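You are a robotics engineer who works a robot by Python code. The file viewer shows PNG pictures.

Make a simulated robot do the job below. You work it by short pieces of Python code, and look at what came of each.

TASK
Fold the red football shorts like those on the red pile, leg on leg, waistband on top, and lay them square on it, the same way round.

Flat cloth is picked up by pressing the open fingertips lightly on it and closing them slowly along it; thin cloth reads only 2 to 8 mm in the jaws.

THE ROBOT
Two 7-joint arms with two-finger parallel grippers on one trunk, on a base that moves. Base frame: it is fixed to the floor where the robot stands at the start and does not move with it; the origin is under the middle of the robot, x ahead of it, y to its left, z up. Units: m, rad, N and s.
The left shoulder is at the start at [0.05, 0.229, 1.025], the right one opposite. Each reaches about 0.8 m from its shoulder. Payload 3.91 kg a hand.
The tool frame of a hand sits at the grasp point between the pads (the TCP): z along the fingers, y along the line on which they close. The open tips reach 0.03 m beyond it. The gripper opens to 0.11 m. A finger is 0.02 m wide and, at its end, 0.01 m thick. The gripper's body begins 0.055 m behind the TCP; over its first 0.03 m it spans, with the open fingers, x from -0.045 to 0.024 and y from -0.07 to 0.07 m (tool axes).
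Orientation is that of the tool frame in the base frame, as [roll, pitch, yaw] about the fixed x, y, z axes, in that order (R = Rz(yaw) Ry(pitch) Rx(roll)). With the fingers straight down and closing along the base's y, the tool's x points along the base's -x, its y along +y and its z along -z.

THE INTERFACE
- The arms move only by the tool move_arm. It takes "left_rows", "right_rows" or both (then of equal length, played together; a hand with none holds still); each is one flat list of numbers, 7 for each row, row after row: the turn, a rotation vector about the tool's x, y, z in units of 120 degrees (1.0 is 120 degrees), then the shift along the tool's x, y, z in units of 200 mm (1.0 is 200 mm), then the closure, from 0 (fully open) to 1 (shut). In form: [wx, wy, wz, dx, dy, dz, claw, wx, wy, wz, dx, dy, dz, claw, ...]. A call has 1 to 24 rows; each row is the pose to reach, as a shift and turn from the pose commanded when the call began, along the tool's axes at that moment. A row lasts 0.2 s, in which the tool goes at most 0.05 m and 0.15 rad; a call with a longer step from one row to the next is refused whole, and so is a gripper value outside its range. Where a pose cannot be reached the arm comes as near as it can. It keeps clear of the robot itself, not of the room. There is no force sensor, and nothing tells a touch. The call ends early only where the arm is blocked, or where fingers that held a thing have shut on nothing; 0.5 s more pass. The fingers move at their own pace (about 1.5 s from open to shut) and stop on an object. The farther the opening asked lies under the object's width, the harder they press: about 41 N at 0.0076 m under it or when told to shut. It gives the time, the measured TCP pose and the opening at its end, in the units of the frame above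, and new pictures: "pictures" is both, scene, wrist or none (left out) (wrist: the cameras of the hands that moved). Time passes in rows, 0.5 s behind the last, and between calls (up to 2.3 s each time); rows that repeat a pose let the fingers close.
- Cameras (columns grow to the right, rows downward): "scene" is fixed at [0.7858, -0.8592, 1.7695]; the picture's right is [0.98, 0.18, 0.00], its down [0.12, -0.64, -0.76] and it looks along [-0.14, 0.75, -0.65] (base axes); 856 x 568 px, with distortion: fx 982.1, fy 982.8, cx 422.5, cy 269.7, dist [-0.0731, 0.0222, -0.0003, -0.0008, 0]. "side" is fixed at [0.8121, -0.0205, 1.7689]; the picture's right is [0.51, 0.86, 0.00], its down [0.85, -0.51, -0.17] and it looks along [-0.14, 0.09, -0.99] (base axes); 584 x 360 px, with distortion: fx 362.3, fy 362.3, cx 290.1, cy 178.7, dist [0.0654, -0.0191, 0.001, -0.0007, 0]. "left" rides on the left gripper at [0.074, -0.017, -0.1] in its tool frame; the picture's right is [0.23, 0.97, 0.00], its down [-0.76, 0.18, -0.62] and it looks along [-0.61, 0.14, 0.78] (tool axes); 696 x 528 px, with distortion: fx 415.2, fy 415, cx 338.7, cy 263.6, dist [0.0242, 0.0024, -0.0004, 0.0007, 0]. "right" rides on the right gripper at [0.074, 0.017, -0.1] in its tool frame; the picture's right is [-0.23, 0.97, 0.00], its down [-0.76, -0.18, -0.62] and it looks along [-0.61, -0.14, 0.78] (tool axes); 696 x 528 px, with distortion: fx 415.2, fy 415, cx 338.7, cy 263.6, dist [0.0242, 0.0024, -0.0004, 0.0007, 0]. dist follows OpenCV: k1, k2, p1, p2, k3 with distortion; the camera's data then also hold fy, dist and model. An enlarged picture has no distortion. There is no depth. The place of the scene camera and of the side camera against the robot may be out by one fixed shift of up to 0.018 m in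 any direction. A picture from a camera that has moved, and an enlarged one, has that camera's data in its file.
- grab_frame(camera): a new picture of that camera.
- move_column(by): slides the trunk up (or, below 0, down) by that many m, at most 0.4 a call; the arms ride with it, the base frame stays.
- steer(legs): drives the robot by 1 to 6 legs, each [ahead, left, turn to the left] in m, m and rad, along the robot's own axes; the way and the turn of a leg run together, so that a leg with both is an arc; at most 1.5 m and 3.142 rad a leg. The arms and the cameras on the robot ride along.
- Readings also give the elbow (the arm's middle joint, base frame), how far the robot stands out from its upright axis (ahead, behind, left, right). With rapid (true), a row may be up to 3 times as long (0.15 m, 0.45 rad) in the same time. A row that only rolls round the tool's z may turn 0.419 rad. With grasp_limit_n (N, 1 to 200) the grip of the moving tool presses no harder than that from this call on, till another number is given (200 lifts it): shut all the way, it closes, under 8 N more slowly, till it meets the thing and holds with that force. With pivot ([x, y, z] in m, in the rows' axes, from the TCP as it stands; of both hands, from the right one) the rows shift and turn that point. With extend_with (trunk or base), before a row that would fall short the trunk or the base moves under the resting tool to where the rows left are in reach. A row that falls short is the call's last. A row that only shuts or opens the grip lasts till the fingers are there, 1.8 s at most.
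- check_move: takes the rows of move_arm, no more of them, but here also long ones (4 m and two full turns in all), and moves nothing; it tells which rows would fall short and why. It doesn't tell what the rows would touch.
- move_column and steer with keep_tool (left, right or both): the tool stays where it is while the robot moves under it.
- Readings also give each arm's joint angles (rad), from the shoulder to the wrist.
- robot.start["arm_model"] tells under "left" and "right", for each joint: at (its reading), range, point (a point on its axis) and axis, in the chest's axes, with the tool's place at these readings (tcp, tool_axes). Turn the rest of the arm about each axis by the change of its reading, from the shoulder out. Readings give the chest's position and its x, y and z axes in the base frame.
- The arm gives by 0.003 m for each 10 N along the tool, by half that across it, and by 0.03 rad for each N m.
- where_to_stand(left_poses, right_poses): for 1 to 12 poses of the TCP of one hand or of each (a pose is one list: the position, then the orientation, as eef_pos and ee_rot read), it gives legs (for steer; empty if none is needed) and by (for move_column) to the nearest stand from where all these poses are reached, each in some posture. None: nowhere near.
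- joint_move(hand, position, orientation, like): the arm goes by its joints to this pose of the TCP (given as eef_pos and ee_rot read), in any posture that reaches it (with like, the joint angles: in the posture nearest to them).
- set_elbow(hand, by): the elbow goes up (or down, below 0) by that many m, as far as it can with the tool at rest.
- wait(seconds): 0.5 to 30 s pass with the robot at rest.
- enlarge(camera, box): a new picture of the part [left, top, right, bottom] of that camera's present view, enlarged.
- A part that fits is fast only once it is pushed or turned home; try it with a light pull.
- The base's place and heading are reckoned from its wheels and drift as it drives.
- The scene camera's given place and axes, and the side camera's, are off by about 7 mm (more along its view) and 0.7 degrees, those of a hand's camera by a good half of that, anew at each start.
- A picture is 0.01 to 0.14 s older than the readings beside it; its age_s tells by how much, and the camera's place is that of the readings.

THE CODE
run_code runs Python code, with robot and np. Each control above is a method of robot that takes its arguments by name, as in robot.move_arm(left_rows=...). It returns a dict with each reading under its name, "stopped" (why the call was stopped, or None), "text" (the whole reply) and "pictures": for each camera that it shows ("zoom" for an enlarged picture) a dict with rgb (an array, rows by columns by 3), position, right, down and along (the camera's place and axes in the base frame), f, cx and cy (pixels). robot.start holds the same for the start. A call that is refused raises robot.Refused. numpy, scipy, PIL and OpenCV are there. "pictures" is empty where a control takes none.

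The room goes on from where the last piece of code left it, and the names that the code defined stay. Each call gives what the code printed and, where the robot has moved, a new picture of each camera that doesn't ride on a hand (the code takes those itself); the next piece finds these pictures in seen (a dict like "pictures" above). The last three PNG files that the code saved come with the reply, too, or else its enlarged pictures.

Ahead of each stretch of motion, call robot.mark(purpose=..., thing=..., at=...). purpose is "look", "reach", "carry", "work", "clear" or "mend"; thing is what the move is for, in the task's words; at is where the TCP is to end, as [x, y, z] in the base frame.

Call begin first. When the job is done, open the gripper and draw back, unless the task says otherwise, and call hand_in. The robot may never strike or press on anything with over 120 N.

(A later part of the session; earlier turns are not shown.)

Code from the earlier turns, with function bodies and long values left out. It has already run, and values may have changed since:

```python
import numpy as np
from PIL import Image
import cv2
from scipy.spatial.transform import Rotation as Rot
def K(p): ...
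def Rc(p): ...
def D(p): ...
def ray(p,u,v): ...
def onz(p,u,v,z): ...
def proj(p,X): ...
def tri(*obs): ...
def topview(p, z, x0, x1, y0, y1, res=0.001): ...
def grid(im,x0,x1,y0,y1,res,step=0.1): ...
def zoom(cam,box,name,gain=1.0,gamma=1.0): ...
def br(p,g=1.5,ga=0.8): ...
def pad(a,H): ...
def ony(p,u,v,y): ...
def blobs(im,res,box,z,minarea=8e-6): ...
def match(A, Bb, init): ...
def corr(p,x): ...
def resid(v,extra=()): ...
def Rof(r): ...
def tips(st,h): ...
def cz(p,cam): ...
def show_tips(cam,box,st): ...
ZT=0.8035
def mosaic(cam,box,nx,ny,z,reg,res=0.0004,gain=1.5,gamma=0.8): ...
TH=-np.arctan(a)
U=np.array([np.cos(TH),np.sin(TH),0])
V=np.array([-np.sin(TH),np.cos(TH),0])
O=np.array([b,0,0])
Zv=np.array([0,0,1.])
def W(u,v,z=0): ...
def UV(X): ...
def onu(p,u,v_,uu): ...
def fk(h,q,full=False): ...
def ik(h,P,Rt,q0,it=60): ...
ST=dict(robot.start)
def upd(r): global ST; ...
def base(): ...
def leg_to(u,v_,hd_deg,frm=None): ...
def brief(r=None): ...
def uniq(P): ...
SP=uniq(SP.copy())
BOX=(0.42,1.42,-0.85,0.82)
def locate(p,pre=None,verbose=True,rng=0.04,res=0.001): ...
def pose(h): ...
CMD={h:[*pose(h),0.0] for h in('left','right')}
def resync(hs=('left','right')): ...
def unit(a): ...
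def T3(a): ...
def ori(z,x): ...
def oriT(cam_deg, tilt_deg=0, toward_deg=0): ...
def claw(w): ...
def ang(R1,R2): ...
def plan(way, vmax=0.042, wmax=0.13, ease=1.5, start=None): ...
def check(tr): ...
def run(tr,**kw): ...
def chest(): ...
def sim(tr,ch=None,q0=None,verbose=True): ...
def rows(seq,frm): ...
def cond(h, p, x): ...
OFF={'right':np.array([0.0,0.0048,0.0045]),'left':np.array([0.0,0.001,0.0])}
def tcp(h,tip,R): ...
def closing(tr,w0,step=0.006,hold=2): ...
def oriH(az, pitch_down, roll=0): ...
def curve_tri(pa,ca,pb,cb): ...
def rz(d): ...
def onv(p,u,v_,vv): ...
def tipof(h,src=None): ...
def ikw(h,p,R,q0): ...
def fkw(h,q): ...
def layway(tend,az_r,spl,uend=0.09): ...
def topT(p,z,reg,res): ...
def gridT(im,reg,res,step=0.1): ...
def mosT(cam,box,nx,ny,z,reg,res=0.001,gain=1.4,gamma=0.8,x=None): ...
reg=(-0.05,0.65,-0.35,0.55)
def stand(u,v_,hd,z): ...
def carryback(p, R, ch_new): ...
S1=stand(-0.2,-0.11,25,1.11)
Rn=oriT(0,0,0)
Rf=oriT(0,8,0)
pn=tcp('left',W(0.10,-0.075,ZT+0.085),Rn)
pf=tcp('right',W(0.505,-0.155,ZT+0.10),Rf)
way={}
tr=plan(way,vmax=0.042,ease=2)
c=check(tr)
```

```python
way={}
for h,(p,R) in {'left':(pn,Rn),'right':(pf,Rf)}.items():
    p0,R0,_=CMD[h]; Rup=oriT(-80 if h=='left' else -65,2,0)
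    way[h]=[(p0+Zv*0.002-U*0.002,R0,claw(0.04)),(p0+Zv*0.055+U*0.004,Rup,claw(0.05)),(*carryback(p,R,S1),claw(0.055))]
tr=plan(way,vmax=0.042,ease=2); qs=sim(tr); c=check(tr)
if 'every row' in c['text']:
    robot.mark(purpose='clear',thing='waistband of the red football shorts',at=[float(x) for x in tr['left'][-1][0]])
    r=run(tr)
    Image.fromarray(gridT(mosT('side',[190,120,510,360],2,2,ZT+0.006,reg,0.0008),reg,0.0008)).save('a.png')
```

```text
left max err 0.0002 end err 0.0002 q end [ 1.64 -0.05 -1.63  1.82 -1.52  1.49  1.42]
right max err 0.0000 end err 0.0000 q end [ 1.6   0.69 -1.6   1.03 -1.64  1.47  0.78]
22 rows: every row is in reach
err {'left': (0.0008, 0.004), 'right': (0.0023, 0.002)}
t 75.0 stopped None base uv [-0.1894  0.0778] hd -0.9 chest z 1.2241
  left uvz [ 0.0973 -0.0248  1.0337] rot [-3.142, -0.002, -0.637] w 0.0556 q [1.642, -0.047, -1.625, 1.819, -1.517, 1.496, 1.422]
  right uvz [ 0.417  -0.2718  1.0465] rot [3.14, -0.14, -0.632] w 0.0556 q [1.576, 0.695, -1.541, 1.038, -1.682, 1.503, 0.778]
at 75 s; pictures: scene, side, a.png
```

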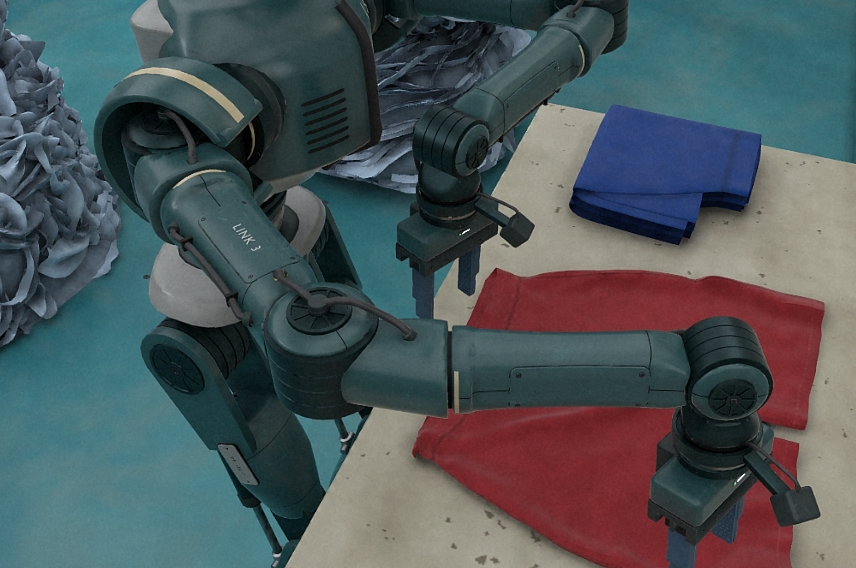

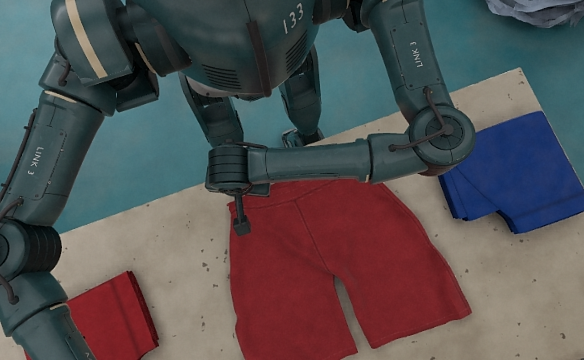

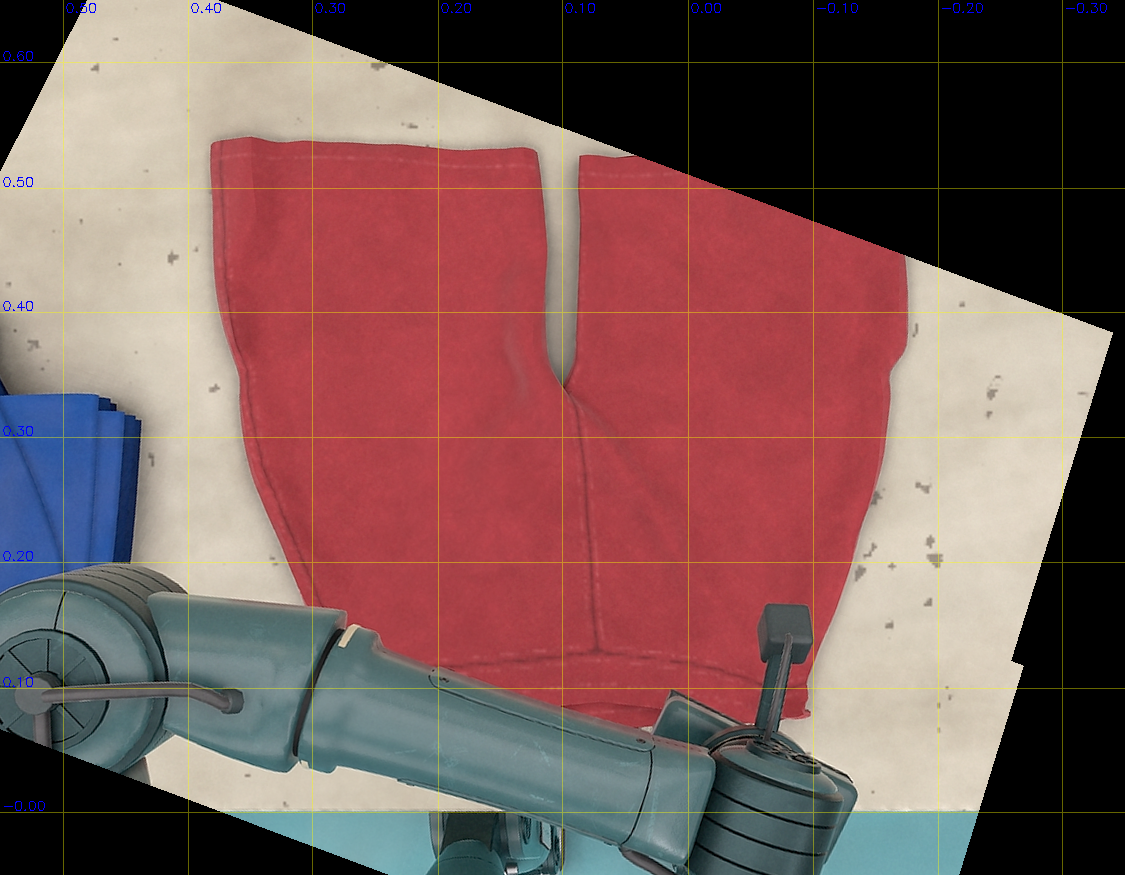

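```python
zwR=cz(zoom('scene',[395,405,485,485],'a.png',1.7,0.8),'scene')
zwL=cz(zoom('scene',[465,245,555,315],'b.png',1.7,0.8),'scene')
robot.mark(purpose='reach',thing='right waist and hem corners of the red football shorts',at=[float(x) for x in W(0.51,-0.15,0.9)])
r=upd(robot.steer(legs=[leg_to(-0.2,-0.11,25)])); brief()
r=upd(robot.move_column(by=-0.11)); brief(); resync(); print(ST['stands out'])
G={h:robot.grab_frame(camera=h)['pictures'][h] for h in('left','right')}
Image.fromarray(np.hstack([br(G[h],1.3,0.8) for h in('left','right')])).save('c.png')
for h in G:
    lo=locate(G[h]); 
    if lo: print(h,cond(h,G[h],lo[1]))
```

```text
t 77.5 stopped None base uv [-0.2038 -0.1123] hd 24.9 chest z 1.224
  left uvz [ 0.1021 -0.0767  1.0343] rot [3.142, -0.002, -0.189] w 0.0556 q [1.642, -0.047, -1.625, 1.819, -1.517, 1.496, 1.422]
  right uvz [ 0.4976 -0.1598  1.0462] rot [3.14, -0.14, -0.183] w 0.0556 q [1.574, 0.695, -1.541, 1.038, -1.684, 1.503, 0.78]
t 79.3 stopped None base uv [-0.2037 -0.1125] hd 24.9 chest z 1.1146
  left uvz [ 0.1019 -0.0767  0.9247] rot [3.142, -0.002, -0.189] w 0.0556 q [1.641, -0.047, -1.623, 1.82, -1.518, 1.499, 1.422]
  right uvz [ 0.497  -0.1594  0.9371] rot [3.14, -0.14, -0.182] w 0.0556 q [1.576, 0.695, -1.541, 1.038, -1.682, 1.503, 0.782]
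[0.68, 0.3, 0.3, 0.47]
n 6 of 6 err mm 0.20 x [-0.0078 -0.0018  0.0018 -0.0073  0.0039 -0.0044] sd [0.0021 0.0021 0.0013 0.0076 0.0083 0.0045]
left [-0.0083 -0.0022  0.0021]
no match
at 79 s; pictures: scene, side, a.png, b.png, c.png
```

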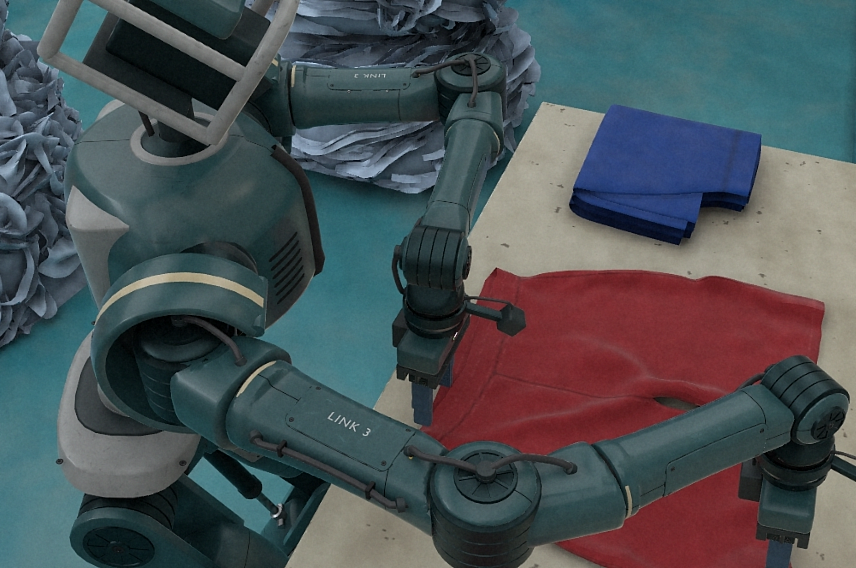

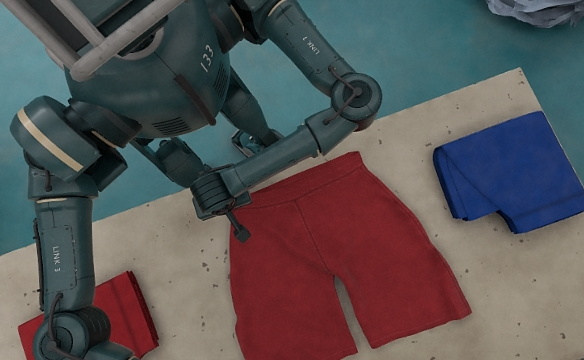

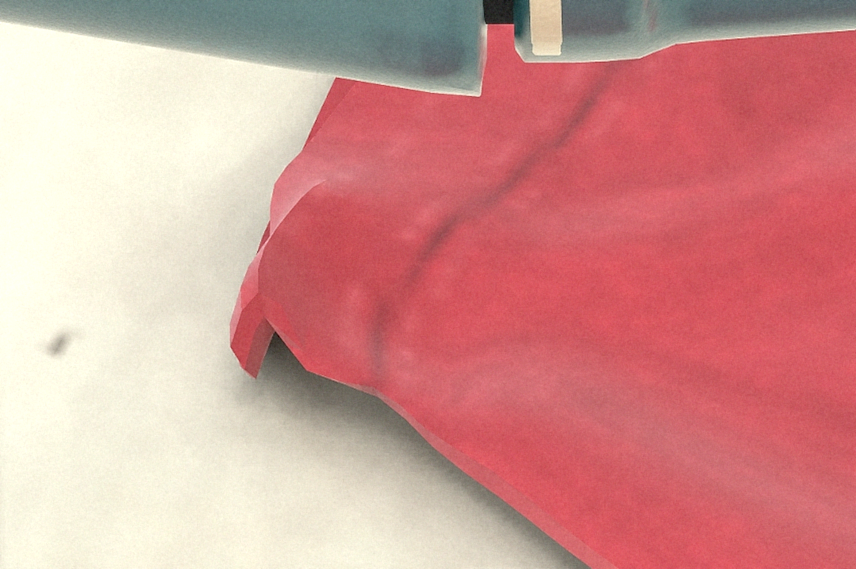

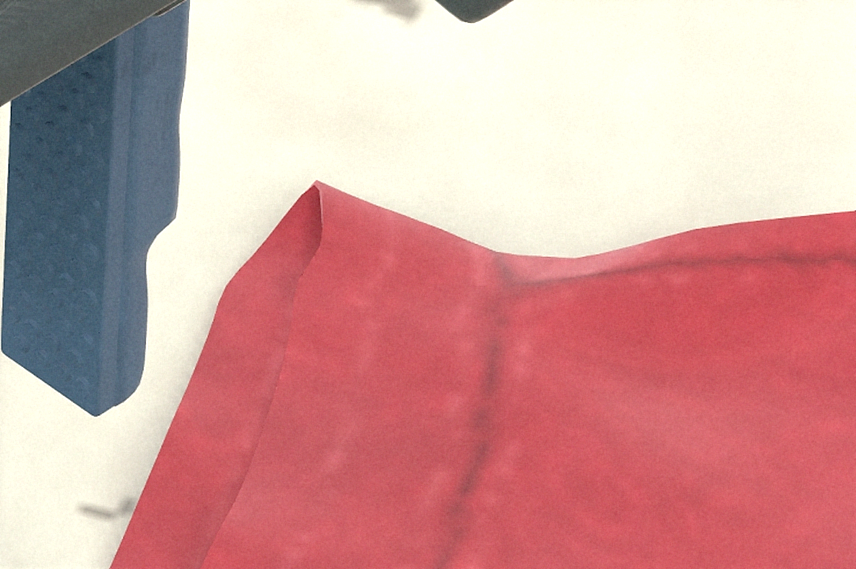

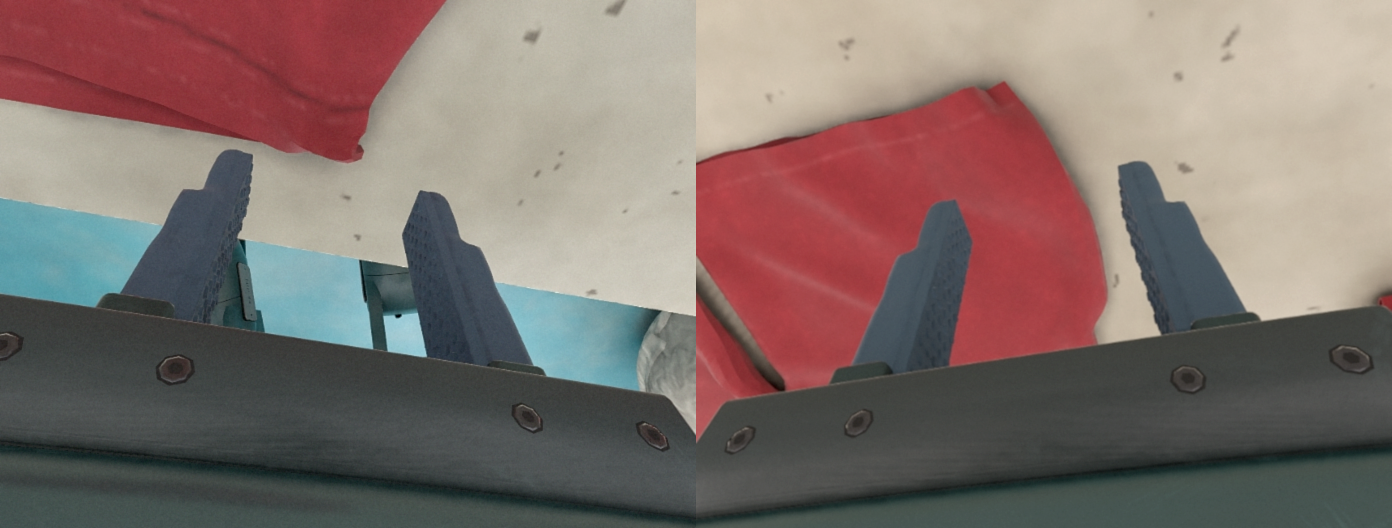

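```python
xL=locate(G['left'])[1]
regw=(0.02,0.2,-0.16,0.04); regh=(0.40,0.60,-0.24,0.0)
a=gridT(mosT('left',[120,0,480,220],1,1,ZT+0.006,regw,0.0003,x=xL),regw,0.0003,0.02)
xR=np.array([-0.003,0.003,0.0045,0,0,0])
b=gridT(mosT('right',[40,30,520,330],1,1,ZT+0.006,regh,0.0003,x=xR),regh,0.0003,0.02)
Image.fromarray(a).save('a.png'); Image.fromarray(b).save('b.png')
FLAT=mosT('side',[190,120,510,360],2,2,ZT+0.006,reg,0.0008)
Image.fromarray(gridT(FLAT,reg,0.0008)).save('c.png')
im,m=topT(corr(G['right'],xR),ZT,(0.3,0.65,-0.45,0.15),0.001)
print(UV(SP[(UV(SP[:,:3])[:,1]<0.0)&(UV(SP[:,:3])[:,0]>0.3),:3]))
print(UV(blobs(topview(corr(G['right'],xR),ZT,*BOX,res=0.001),0.001,BOX,ZT,4e-6)[:,:3]))
```

```text
n 6 of 6 err mm 0.20 x [-0.0078 -0.0018  0.0018 -0.0073  0.0039 -0.0044] sd [0.0021 0.0021 0.0013 0.0076 0.0083 0.0045]
[[ 0.4079 -0.2208  0.8035]
 [ 0.3874 -0.1837  0.8035]
 [ 0.3498 -0.2496  0.8035]
 [ 0.3362 -0.2445  0.8035]
 [ 0.3364 -0.3177  0.8035]
 [ 0.3199 -0.2424  0.8035]
 [ 0.5656 -0.06    0.8035]
 [ 0.5502 -0.0055  0.8035]
 [ 0.5148 -0.0146  0.8035]
 [ 0.4464 -0.012   0.8035]]
[[ 0.5638 -0.0653  0.8035]
 [ 0.5485 -0.01    0.8035]
 [ 0.5582 -0.0623  0.8035]
 [ 0.5218 -0.2611  0.8035]
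 [ 0.5099 -0.2346  0.8035]
 [ 0.5133 -0.2595  0.8035]
 [ 0.458  -0.2359  0.8035]]
at 79 s; pictures: a.png, b.png, c.png
```

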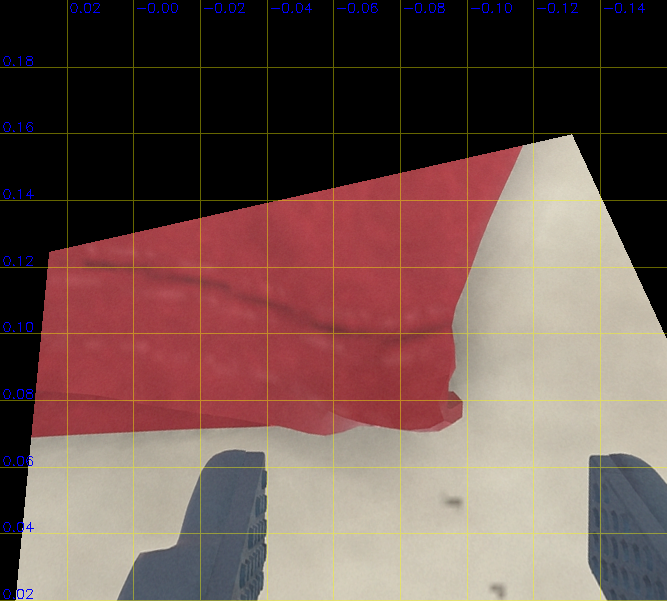

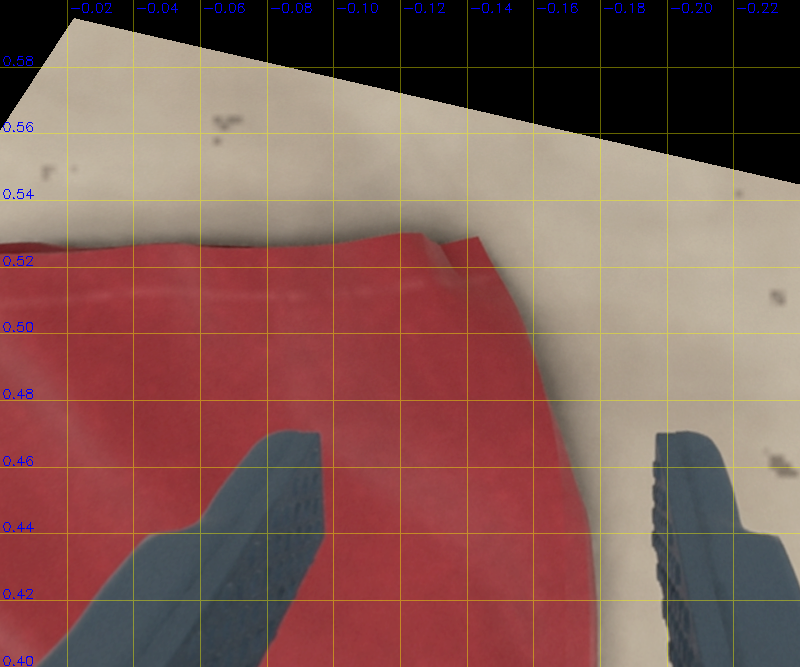

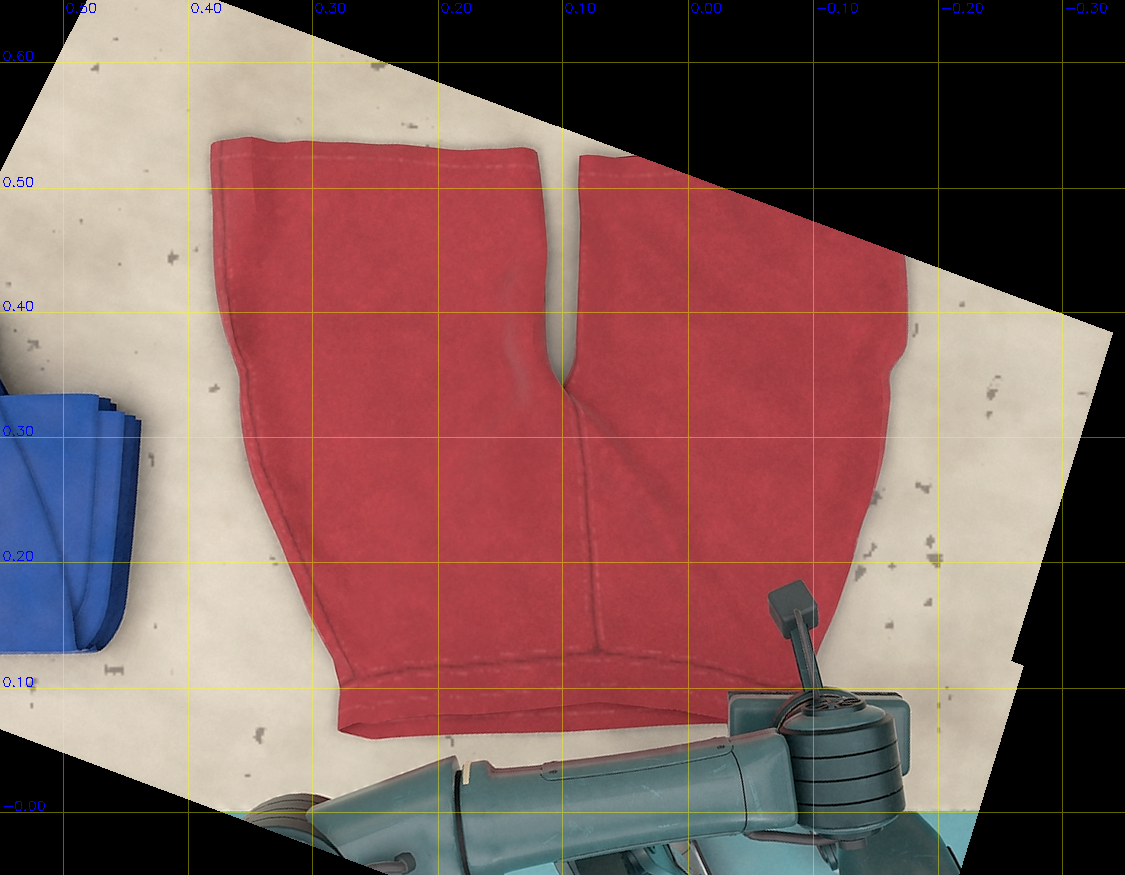

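```python
zh=zoom('right',[220,50,380,175],'a.png',1.9,0.75)
zh2=zoom('right',[0,60,440,360],'b.png',1.9,0.75)
zw=zoom('left',[270,80,410,190],'c.png',1.9,0.75)
```

```text
at 79 s; pictures: a.png, b.png, c.png
```

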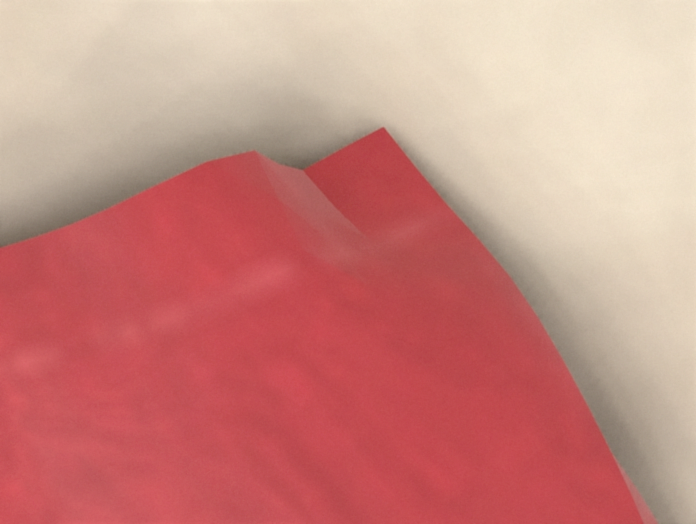

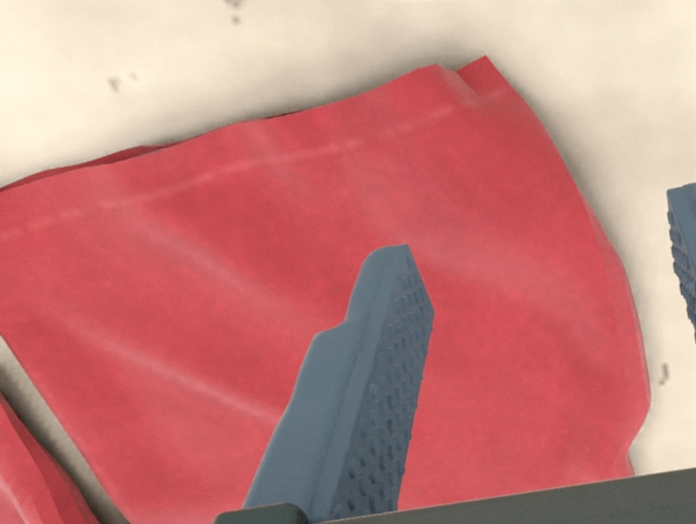

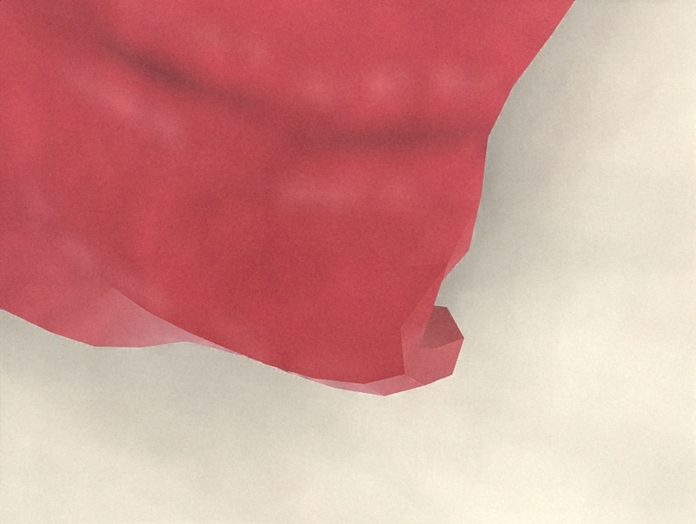

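```python
OFF['left']=np.array([-0.008,-0.002,0.002]); OFF['right']=np.array([-0.0002,0.007,0.0045])
tn=W(0.105,-0.0785,ZT+0.001); tf=W(0.505,-0.135,ZT+0.002)
way={'left':[(tcp('left',tn+Zv*0.02,Rn),Rn,claw(0.055)),(tcp('left',tn,Rn),Rn,claw(0.055))],
     'right':[(tcp('right',tf+Zv*0.02,Rf),Rf,claw(0.055)),(tcp('right',tf,Rf),Rf,claw(0.055))]}
tr=plan(way,vmax=0.022,ease=2); sim(tr); c=check(tr)
if 'every row' in c['text']:
    robot.mark(purpose='reach',thing='right waist and hem corners of the red football shorts',at=[float(x) for x in tr['right'][-1][0]])
    r=run(tr,pictures='wrist')
    for h in tr: print(h,pose(h)[0]-CMD[h][0])
    Image.fromarray(np.hstack([br(r['pictures'][h],1.5,0.8) for h in('left','right')])).save('c.png')
```

```text
left max err 0.0000 end err 0.0000 q end [ 1.49 -0.07 -1.8   1.73 -1.69  1.36  1.39]
right max err 0.0000 end err 0.0000 q end [ 1.4   0.6  -1.57  0.9  -1.72  1.3   0.77]
7 rows: every row is in reach
err {'left': (0.0007, 0.005), 'right': (0.0009, 0.004)}
t 81.2 stopped None base uv [-0.2037 -0.1125] hd 24.9 chest z 1.1148
  left uvz [ 0.1125 -0.0751  0.8332] rot [-3.138, -0.002, -0.188] w 0.0556 q [1.494, -0.073, -1.799, 1.735, -1.688, 1.368, 1.389]
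  right uvz [ 0.5029 -0.1423  0.8312] rot [-3.141, -0.141, -0.182] w 0.0556 q [1.396, 0.595, -1.566, 0.895, -1.724, 1.306, 0.759]
left [ 0.     -0.      0.0007]
right [ 0.0005 -0.0006  0.0005]
at 81 s; pictures: scene, side, c.png
```

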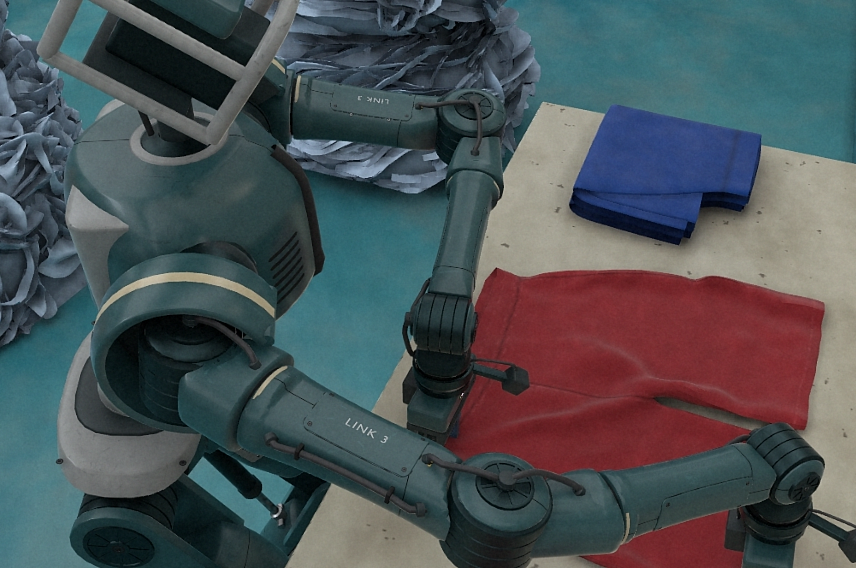

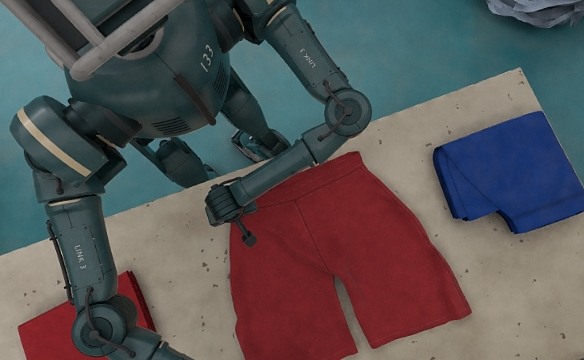

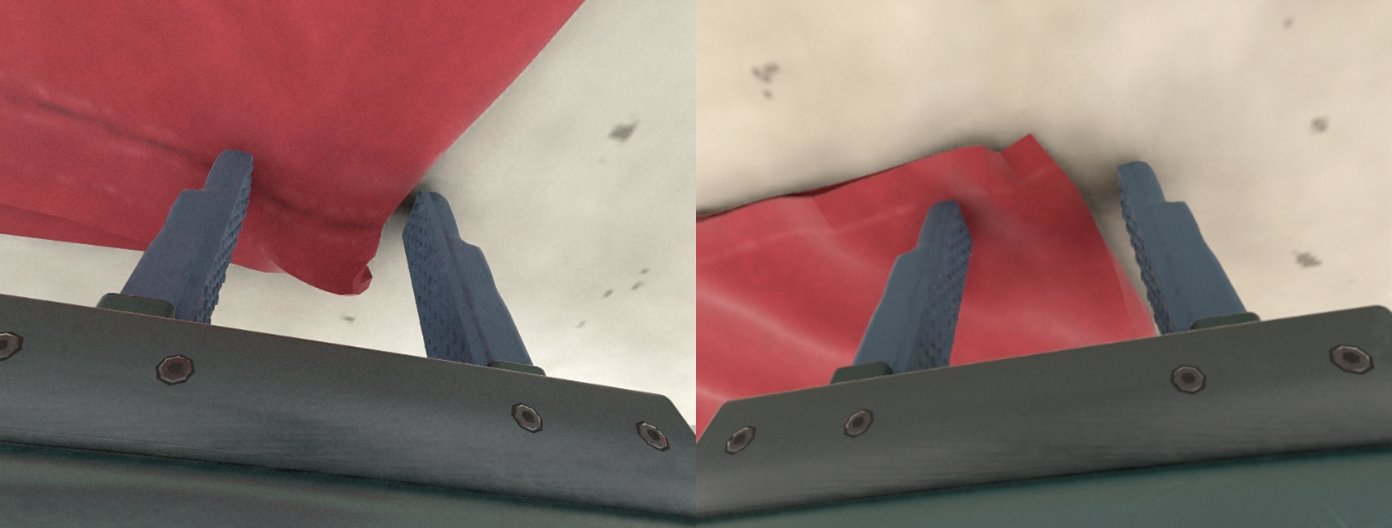

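```python
def pinch(hs,w0,shift,dz=0.002,step=0.007):
    tr={}
    for h in hs:
        p,R,_=CMD[h]; p=p-Zv*dz; seq=[(p,R,claw(w0))]
        for w in list(np.arange(w0-step,0.009,-step))+[0.0]:
            seq.append((p+shift[h]*(w0-max(w,0.006))/2,R,claw(w)))
        seq.append((seq[-1][0],R,1.0)); tr[h]=seq
    return tr
tr=pinch(('left','right'),0.055,{'left':V,'right':V})
robot.mark(purpose='work',thing='red football shorts: fold leg on leg',at=[float(x) for x in W(0.505,0.32,0.85)])
r=run(tr,pictures='wrist')
for h in tr: print(h,pose(h)[0]-CMD[h][0])
a=zoom('left',[190,90,490,320],None); b=zoom('right',[190,90,490,320],None)
Image.fromarray(np.hstack([br(a,1.7,0.75),br(b,1.7,0.75)])).save('c.png')
```

```text
err {'left': (0.0023, 0.008), 'right': (0.0048, 0.009)}
t 83.5 stopped None base uv [-0.2037 -0.1125] hd 24.9 chest z 1.1146
  left uvz [ 0.1123 -0.0512  0.8327] rot [3.14, -0.007, -0.188] w 0.0044 q [1.501, 0.003, -1.806, 1.784, -1.698, 1.354, 1.363]
  right uvz [ 0.5024 -0.1168  0.8335] rot [-3.14, -0.148, -0.183] w 0.0042 q [1.401, 0.524, -1.566, 0.836, -1.73, 1.307, 0.773]
left [-0.0003 -0.0006  0.0022]
right [0.0002 0.0006 0.0048]
at 84 s; pictures: scene, side, c.png
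```

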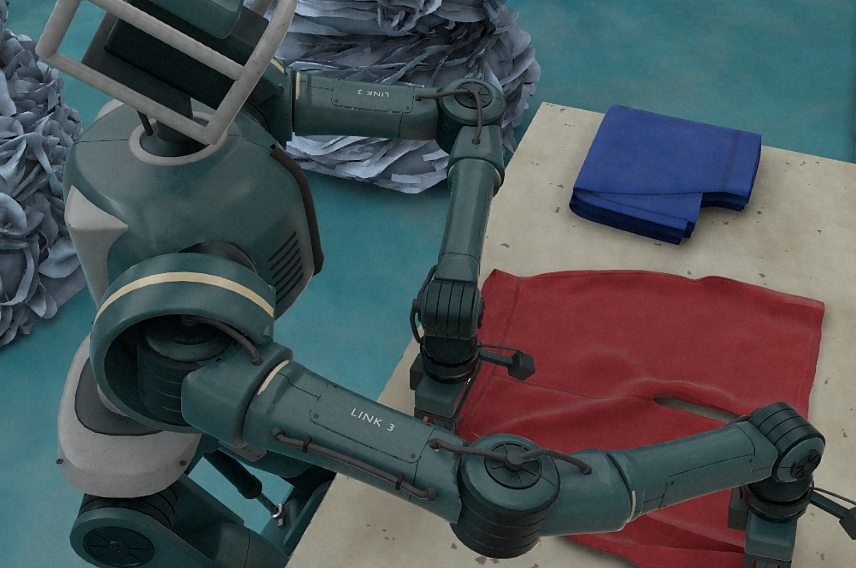

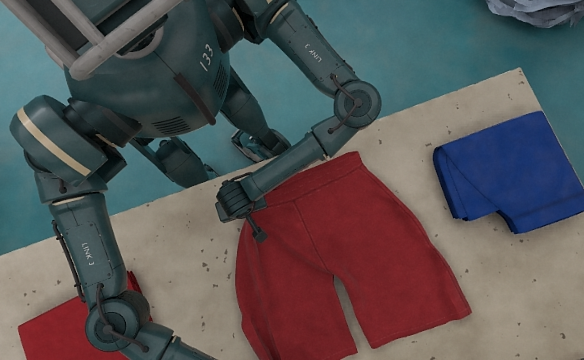

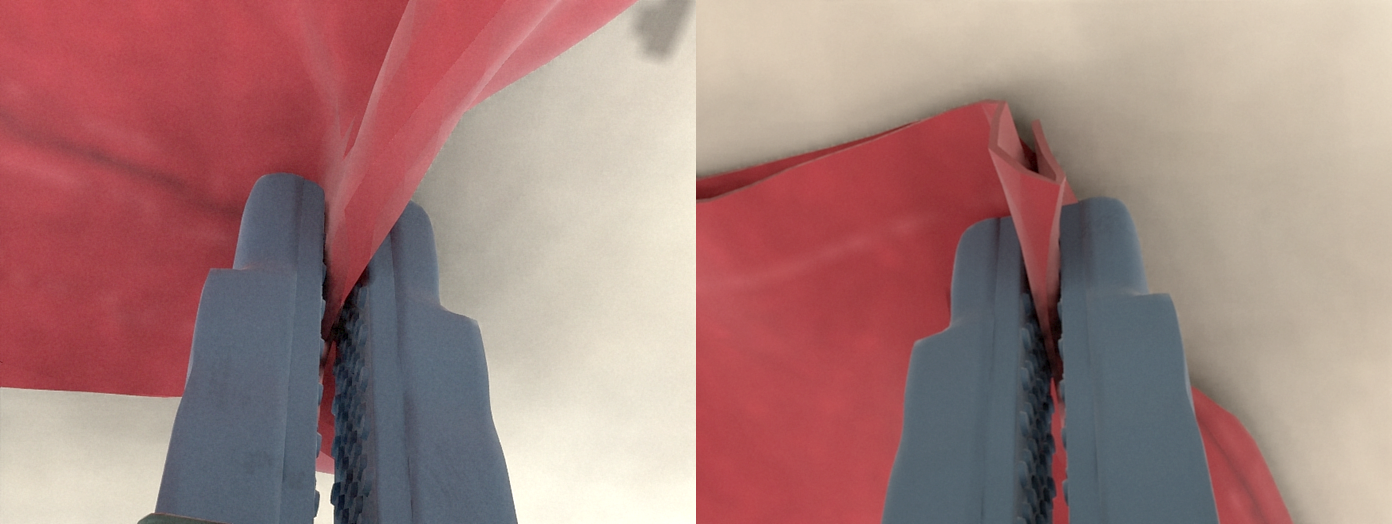

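```python
def wp(h,u,v_,hh,R,c=1): return (tcp(h,W(u,v_,ZT+hh),R),R,c)
way={'left':[wp('left',0.105,-0.051,0.03,Rn),wp('left',0.106,-0.033,0.07,oriT(0,5,-90))],
     'right':[wp('right',0.503,-0.092,0.075,oriT(0,11,0)),wp('right',0.498,-0.025,0.16,oriT(0,17,0))]}
tr=plan(way,vmax=0.028,ease=2.5); sim(tr); c=check(tr)
if 'every row' in c['text']:
    r=run(tr,pictures='wrist')
    Image.fromarray(np.hstack([br(r['pictures'][h],1.5,0.8) for h in('left','right')])).save('c.png')
```

```text
left max err 0.0002 end err 0.0000 q end [ 1.59  0.15 -1.66  1.88 -1.56  1.4   1.29]
right max err 0.0000 end err 0.0000 q end [ 1.66  0.39 -1.55  0.9  -1.78  1.49  0.95]
10 rows: every row is in reach
err {'left': (0.0011, 0.004), 'right': (0.0019, 0.002)}
t 86.7 stopped None base uv [-0.2037 -0.1125] hd 24.9 chest z 1.1147
  left uvz [ 0.1137 -0.0262  0.9006] rot [3.054, 0.004, -0.187] w 0.0044 q [1.583, 0.148, -1.662, 1.883, -1.56, 1.4, 1.292]
  right uvz [ 0.4921 -0.0324  0.9865] rot [-3.14, -0.295, -0.185] w 0.0034 q [1.653, 0.396, -1.543, 0.908, -1.787, 1.491, 0.949]
at 87 s; pictures: scene, side, c.png
```

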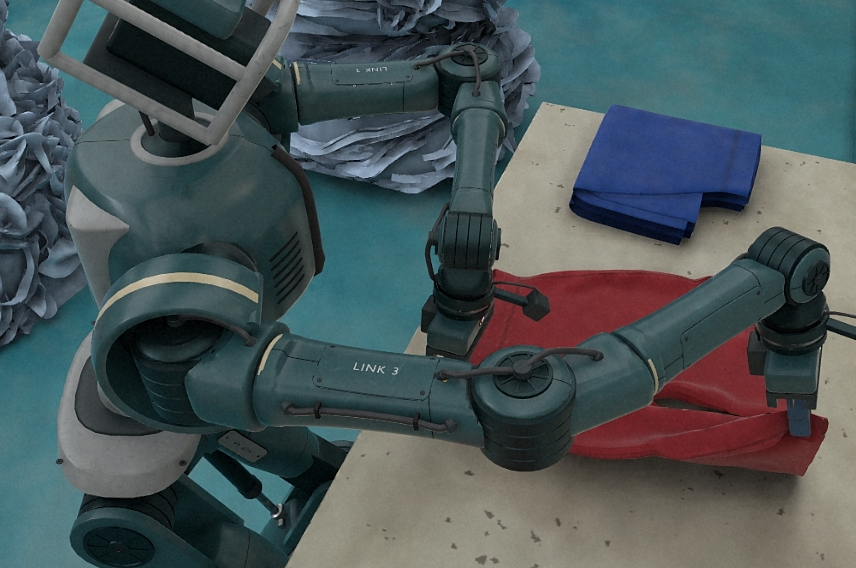

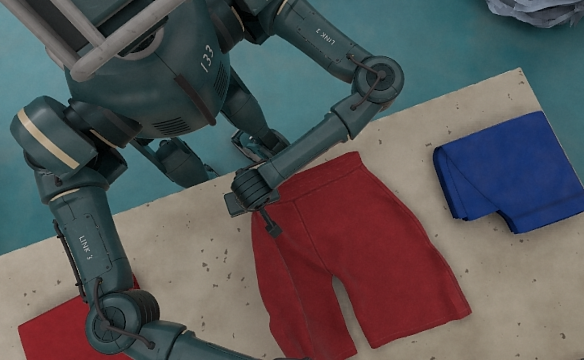

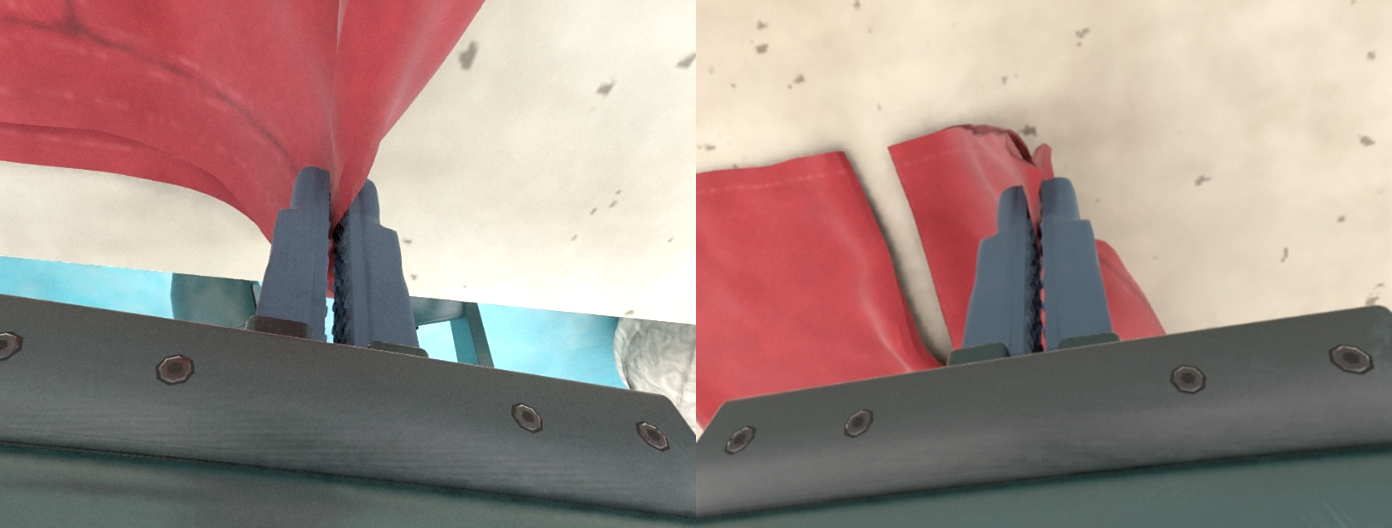

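```python
zoom('scene',[520,330,856,520],'a.png',1.7,0.8)
b=UV([base()[0],base()[1],0]); d=V*0.24; th=base()[2]
lg=[float(d[0]*np.cos(th)+d[1]*np.sin(th)),float(-d[0]*np.sin(th)+d[1]*np.cos(th)),0.0]; print(lg)
r=upd(robot.steer(legs=[lg])); brief(); resync()
G={h:robot.grab_frame(camera=h)['pictures'][h] for h in('left','right')}
Image.fromarray(np.hstack([br(G[h],1.3,0.8) for h in('left','right')])).save('c.png')
LO={}
for h in G:
    LO[h]=locate(G[h])
    if LO[h]: print(h,cond(h,G[h],LO[h][1]))
```

```text
[0.1011936101931436, 0.21762319098864005, 0.0]
t 89.7 stopped None base uv [-0.2006  0.1239] hd 24.7 chest z 1.1145
  left uvz [0.1171 0.2081 0.9001] rot [3.054, 0.004, -0.187] w 0.0044 q [1.581, 0.148, -1.662, 1.881, -1.56, 1.398, 1.29]
  right uvz [0.4946 0.202  0.9863] rot [-3.14, -0.295, -0.187] w 0.0034 q [1.653, 0.394, -1.543, 0.908, -1.787, 1.491, 0.949]
few blobs 0
n 5 of 7 err mm 0.20 x [-0.0001  0.005   0.0061  0.0016  0.0013  0.0045] sd [0.0024 0.0012 0.0007 0.0028 0.0078 0.0013]
right [-0.0004  0.005   0.0062]
at 90 s; pictures: scene, side, a.png, c.png
```

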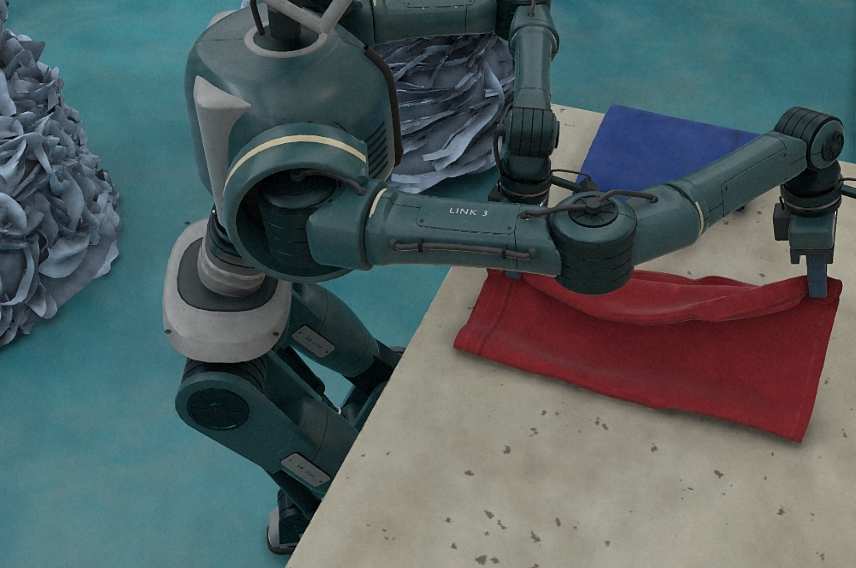

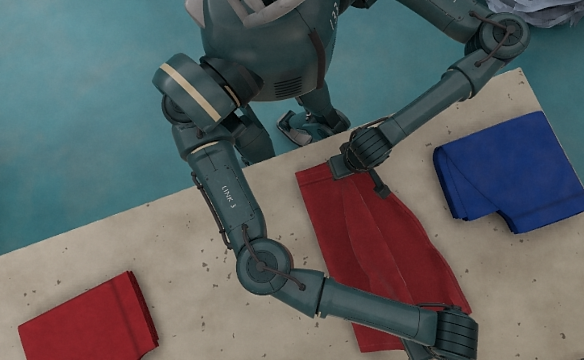

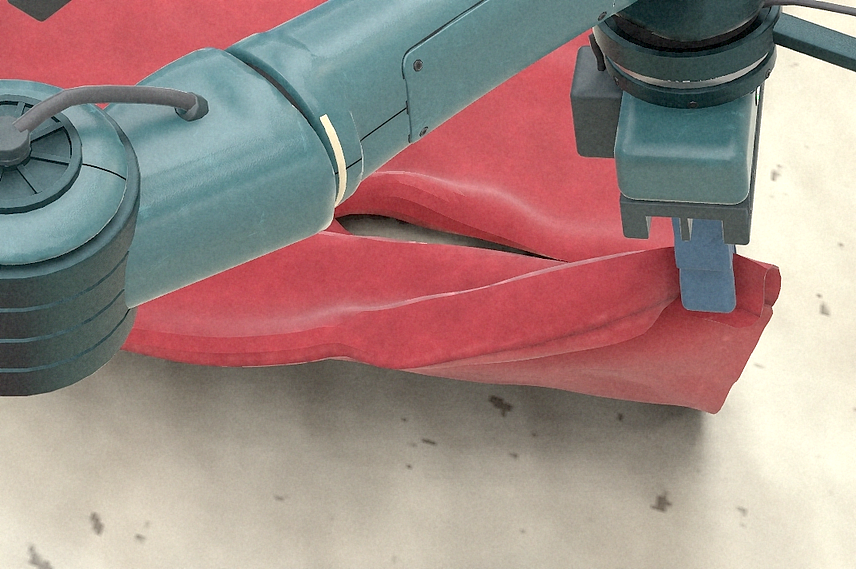

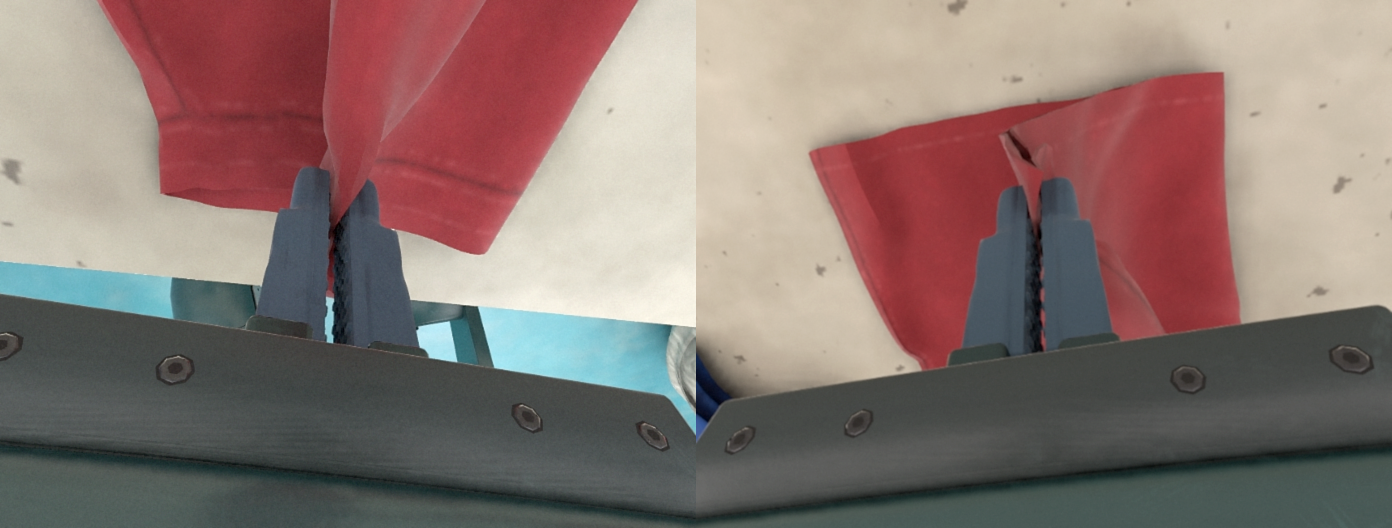

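```python
zoom('scene',[620,250,856,460],'a.png',1.8,0.75)
zoom('scene',[440,240,680,420],'b.png',1.8,0.75)
reg=(-0.02,0.62,-0.1,0.5)
Image.fromarray(gridT(mosT('side',[270,120,510,360],2,2,ZT+0.006,reg,0.0007),reg,0.0007)).save('c.png')
```

```text
at 90 s; pictures: a.png, b.png, c.png
```

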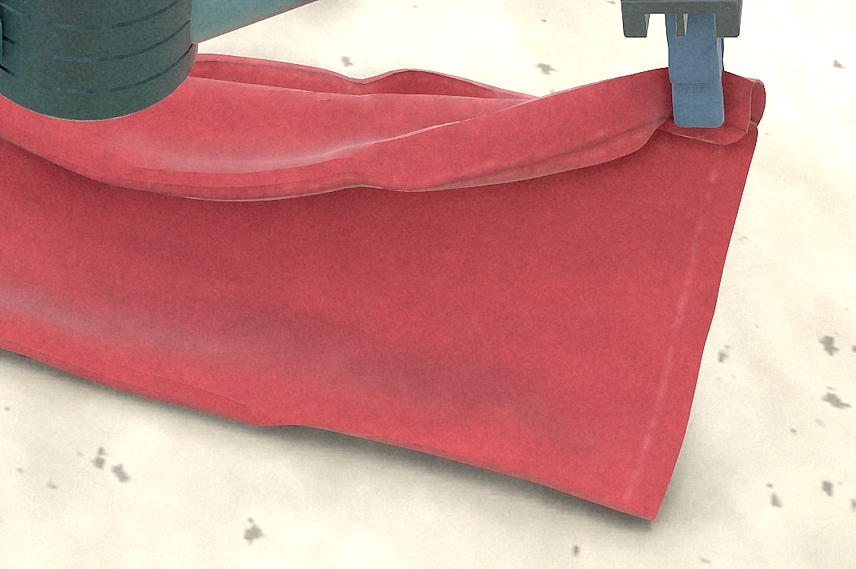

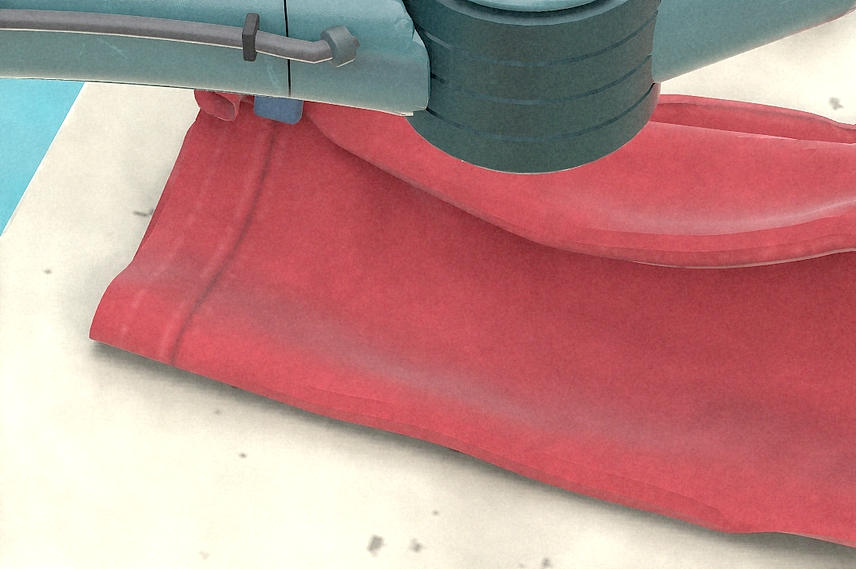

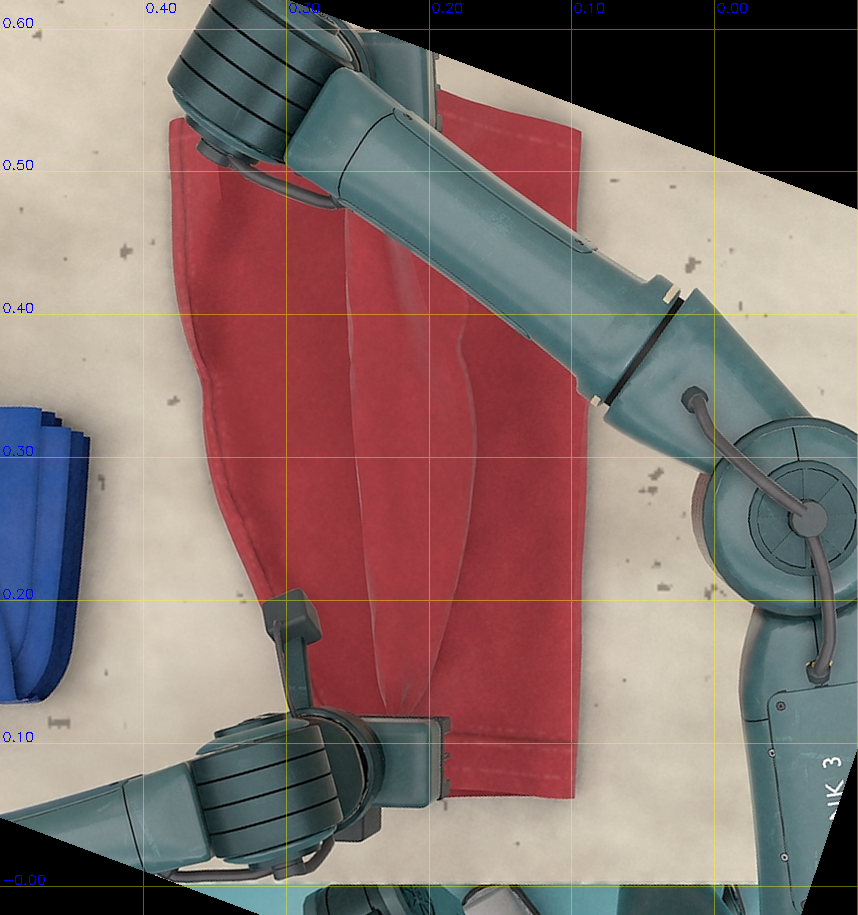

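```python
OFF['right']=np.array([-0.0004,0.0055,0.0055])
Rn2=oriT(0,8,-90); Rf2=oriT(0,29,12)
way={'left':[wp('left',0.107,0.222,0.045,oriT(0,7,-90)),wp('left',0.107,0.232,0.02,Rn2)],
     'right':[wp('right',0.502,0.275,0.10,oriT(0,24,8)),wp('right',0.505,0.318,0.022,Rf2)]}
tr=plan(way,vmax=0.025,ease=2.5); sim(tr); c=check(tr)
st={h:tr[h][-1] for h in tr}
Rf3=oriT(0,32,18)
way2={'left':[wp('left',0.107,0.268,0.026,Rn2,claw(0.075))],'right':[wp('right',0.505,0.354,0.032,Rf3,claw(0.075))]}
tr2=plan(way2,vmax=0.012,ease=0.5,start=st); full={h:tr[h]+tr2[h] for h in tr}; sim(full); c=check(full)
if 'every row' in c['text']:
    r=run(full,pictures='wrist')
    Image.fromarray(np.hstack([br(r['pictures'][h],1.5,0.8) for h in('left','right')])).save('c.png')
```

```text
left max err 0.0002 end err 0.0000 q end [ 1.49  0.27 -1.74  1.91 -1.66  1.29  1.21]
right max err 0.0001 end err 0.0001 q end [ 1.41  0.12 -1.64  0.67 -2.01  1.06  1.14]
10 rows: every row is in reach
left max err 0.0002 end err 0.0000 q end [ 1.51  0.38 -1.73  1.95 -1.64  1.3   1.13]
right max err 0.0001 end err 0.0001 q end [ 1.41  0.03 -1.62  0.57 -2.01  0.99  1.13]
16 rows: every row is in reach
err {'left': (0.0008, 0.003), 'right': (0.0006, 0.005)}
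t 93.3 stopped None base uv [-0.2005  0.1242] hd 24.7 chest z 1.1145
  left uvz [0.1141 0.2762 0.8575] rot [3.0, -0.002, -0.185] w 0.0752 q [1.499, 0.38, -1.723, 1.95, -1.641, 1.3, 1.133]
  right uvz [0.4909 0.3441 0.8556] rot [-2.946, -0.531, -0.241] w 0.0752 q [1.414, 0.033, -1.618, 0.578, -2.021, 0.991, 1.143]
at 93 s; pictures: scene, side, c.png
```

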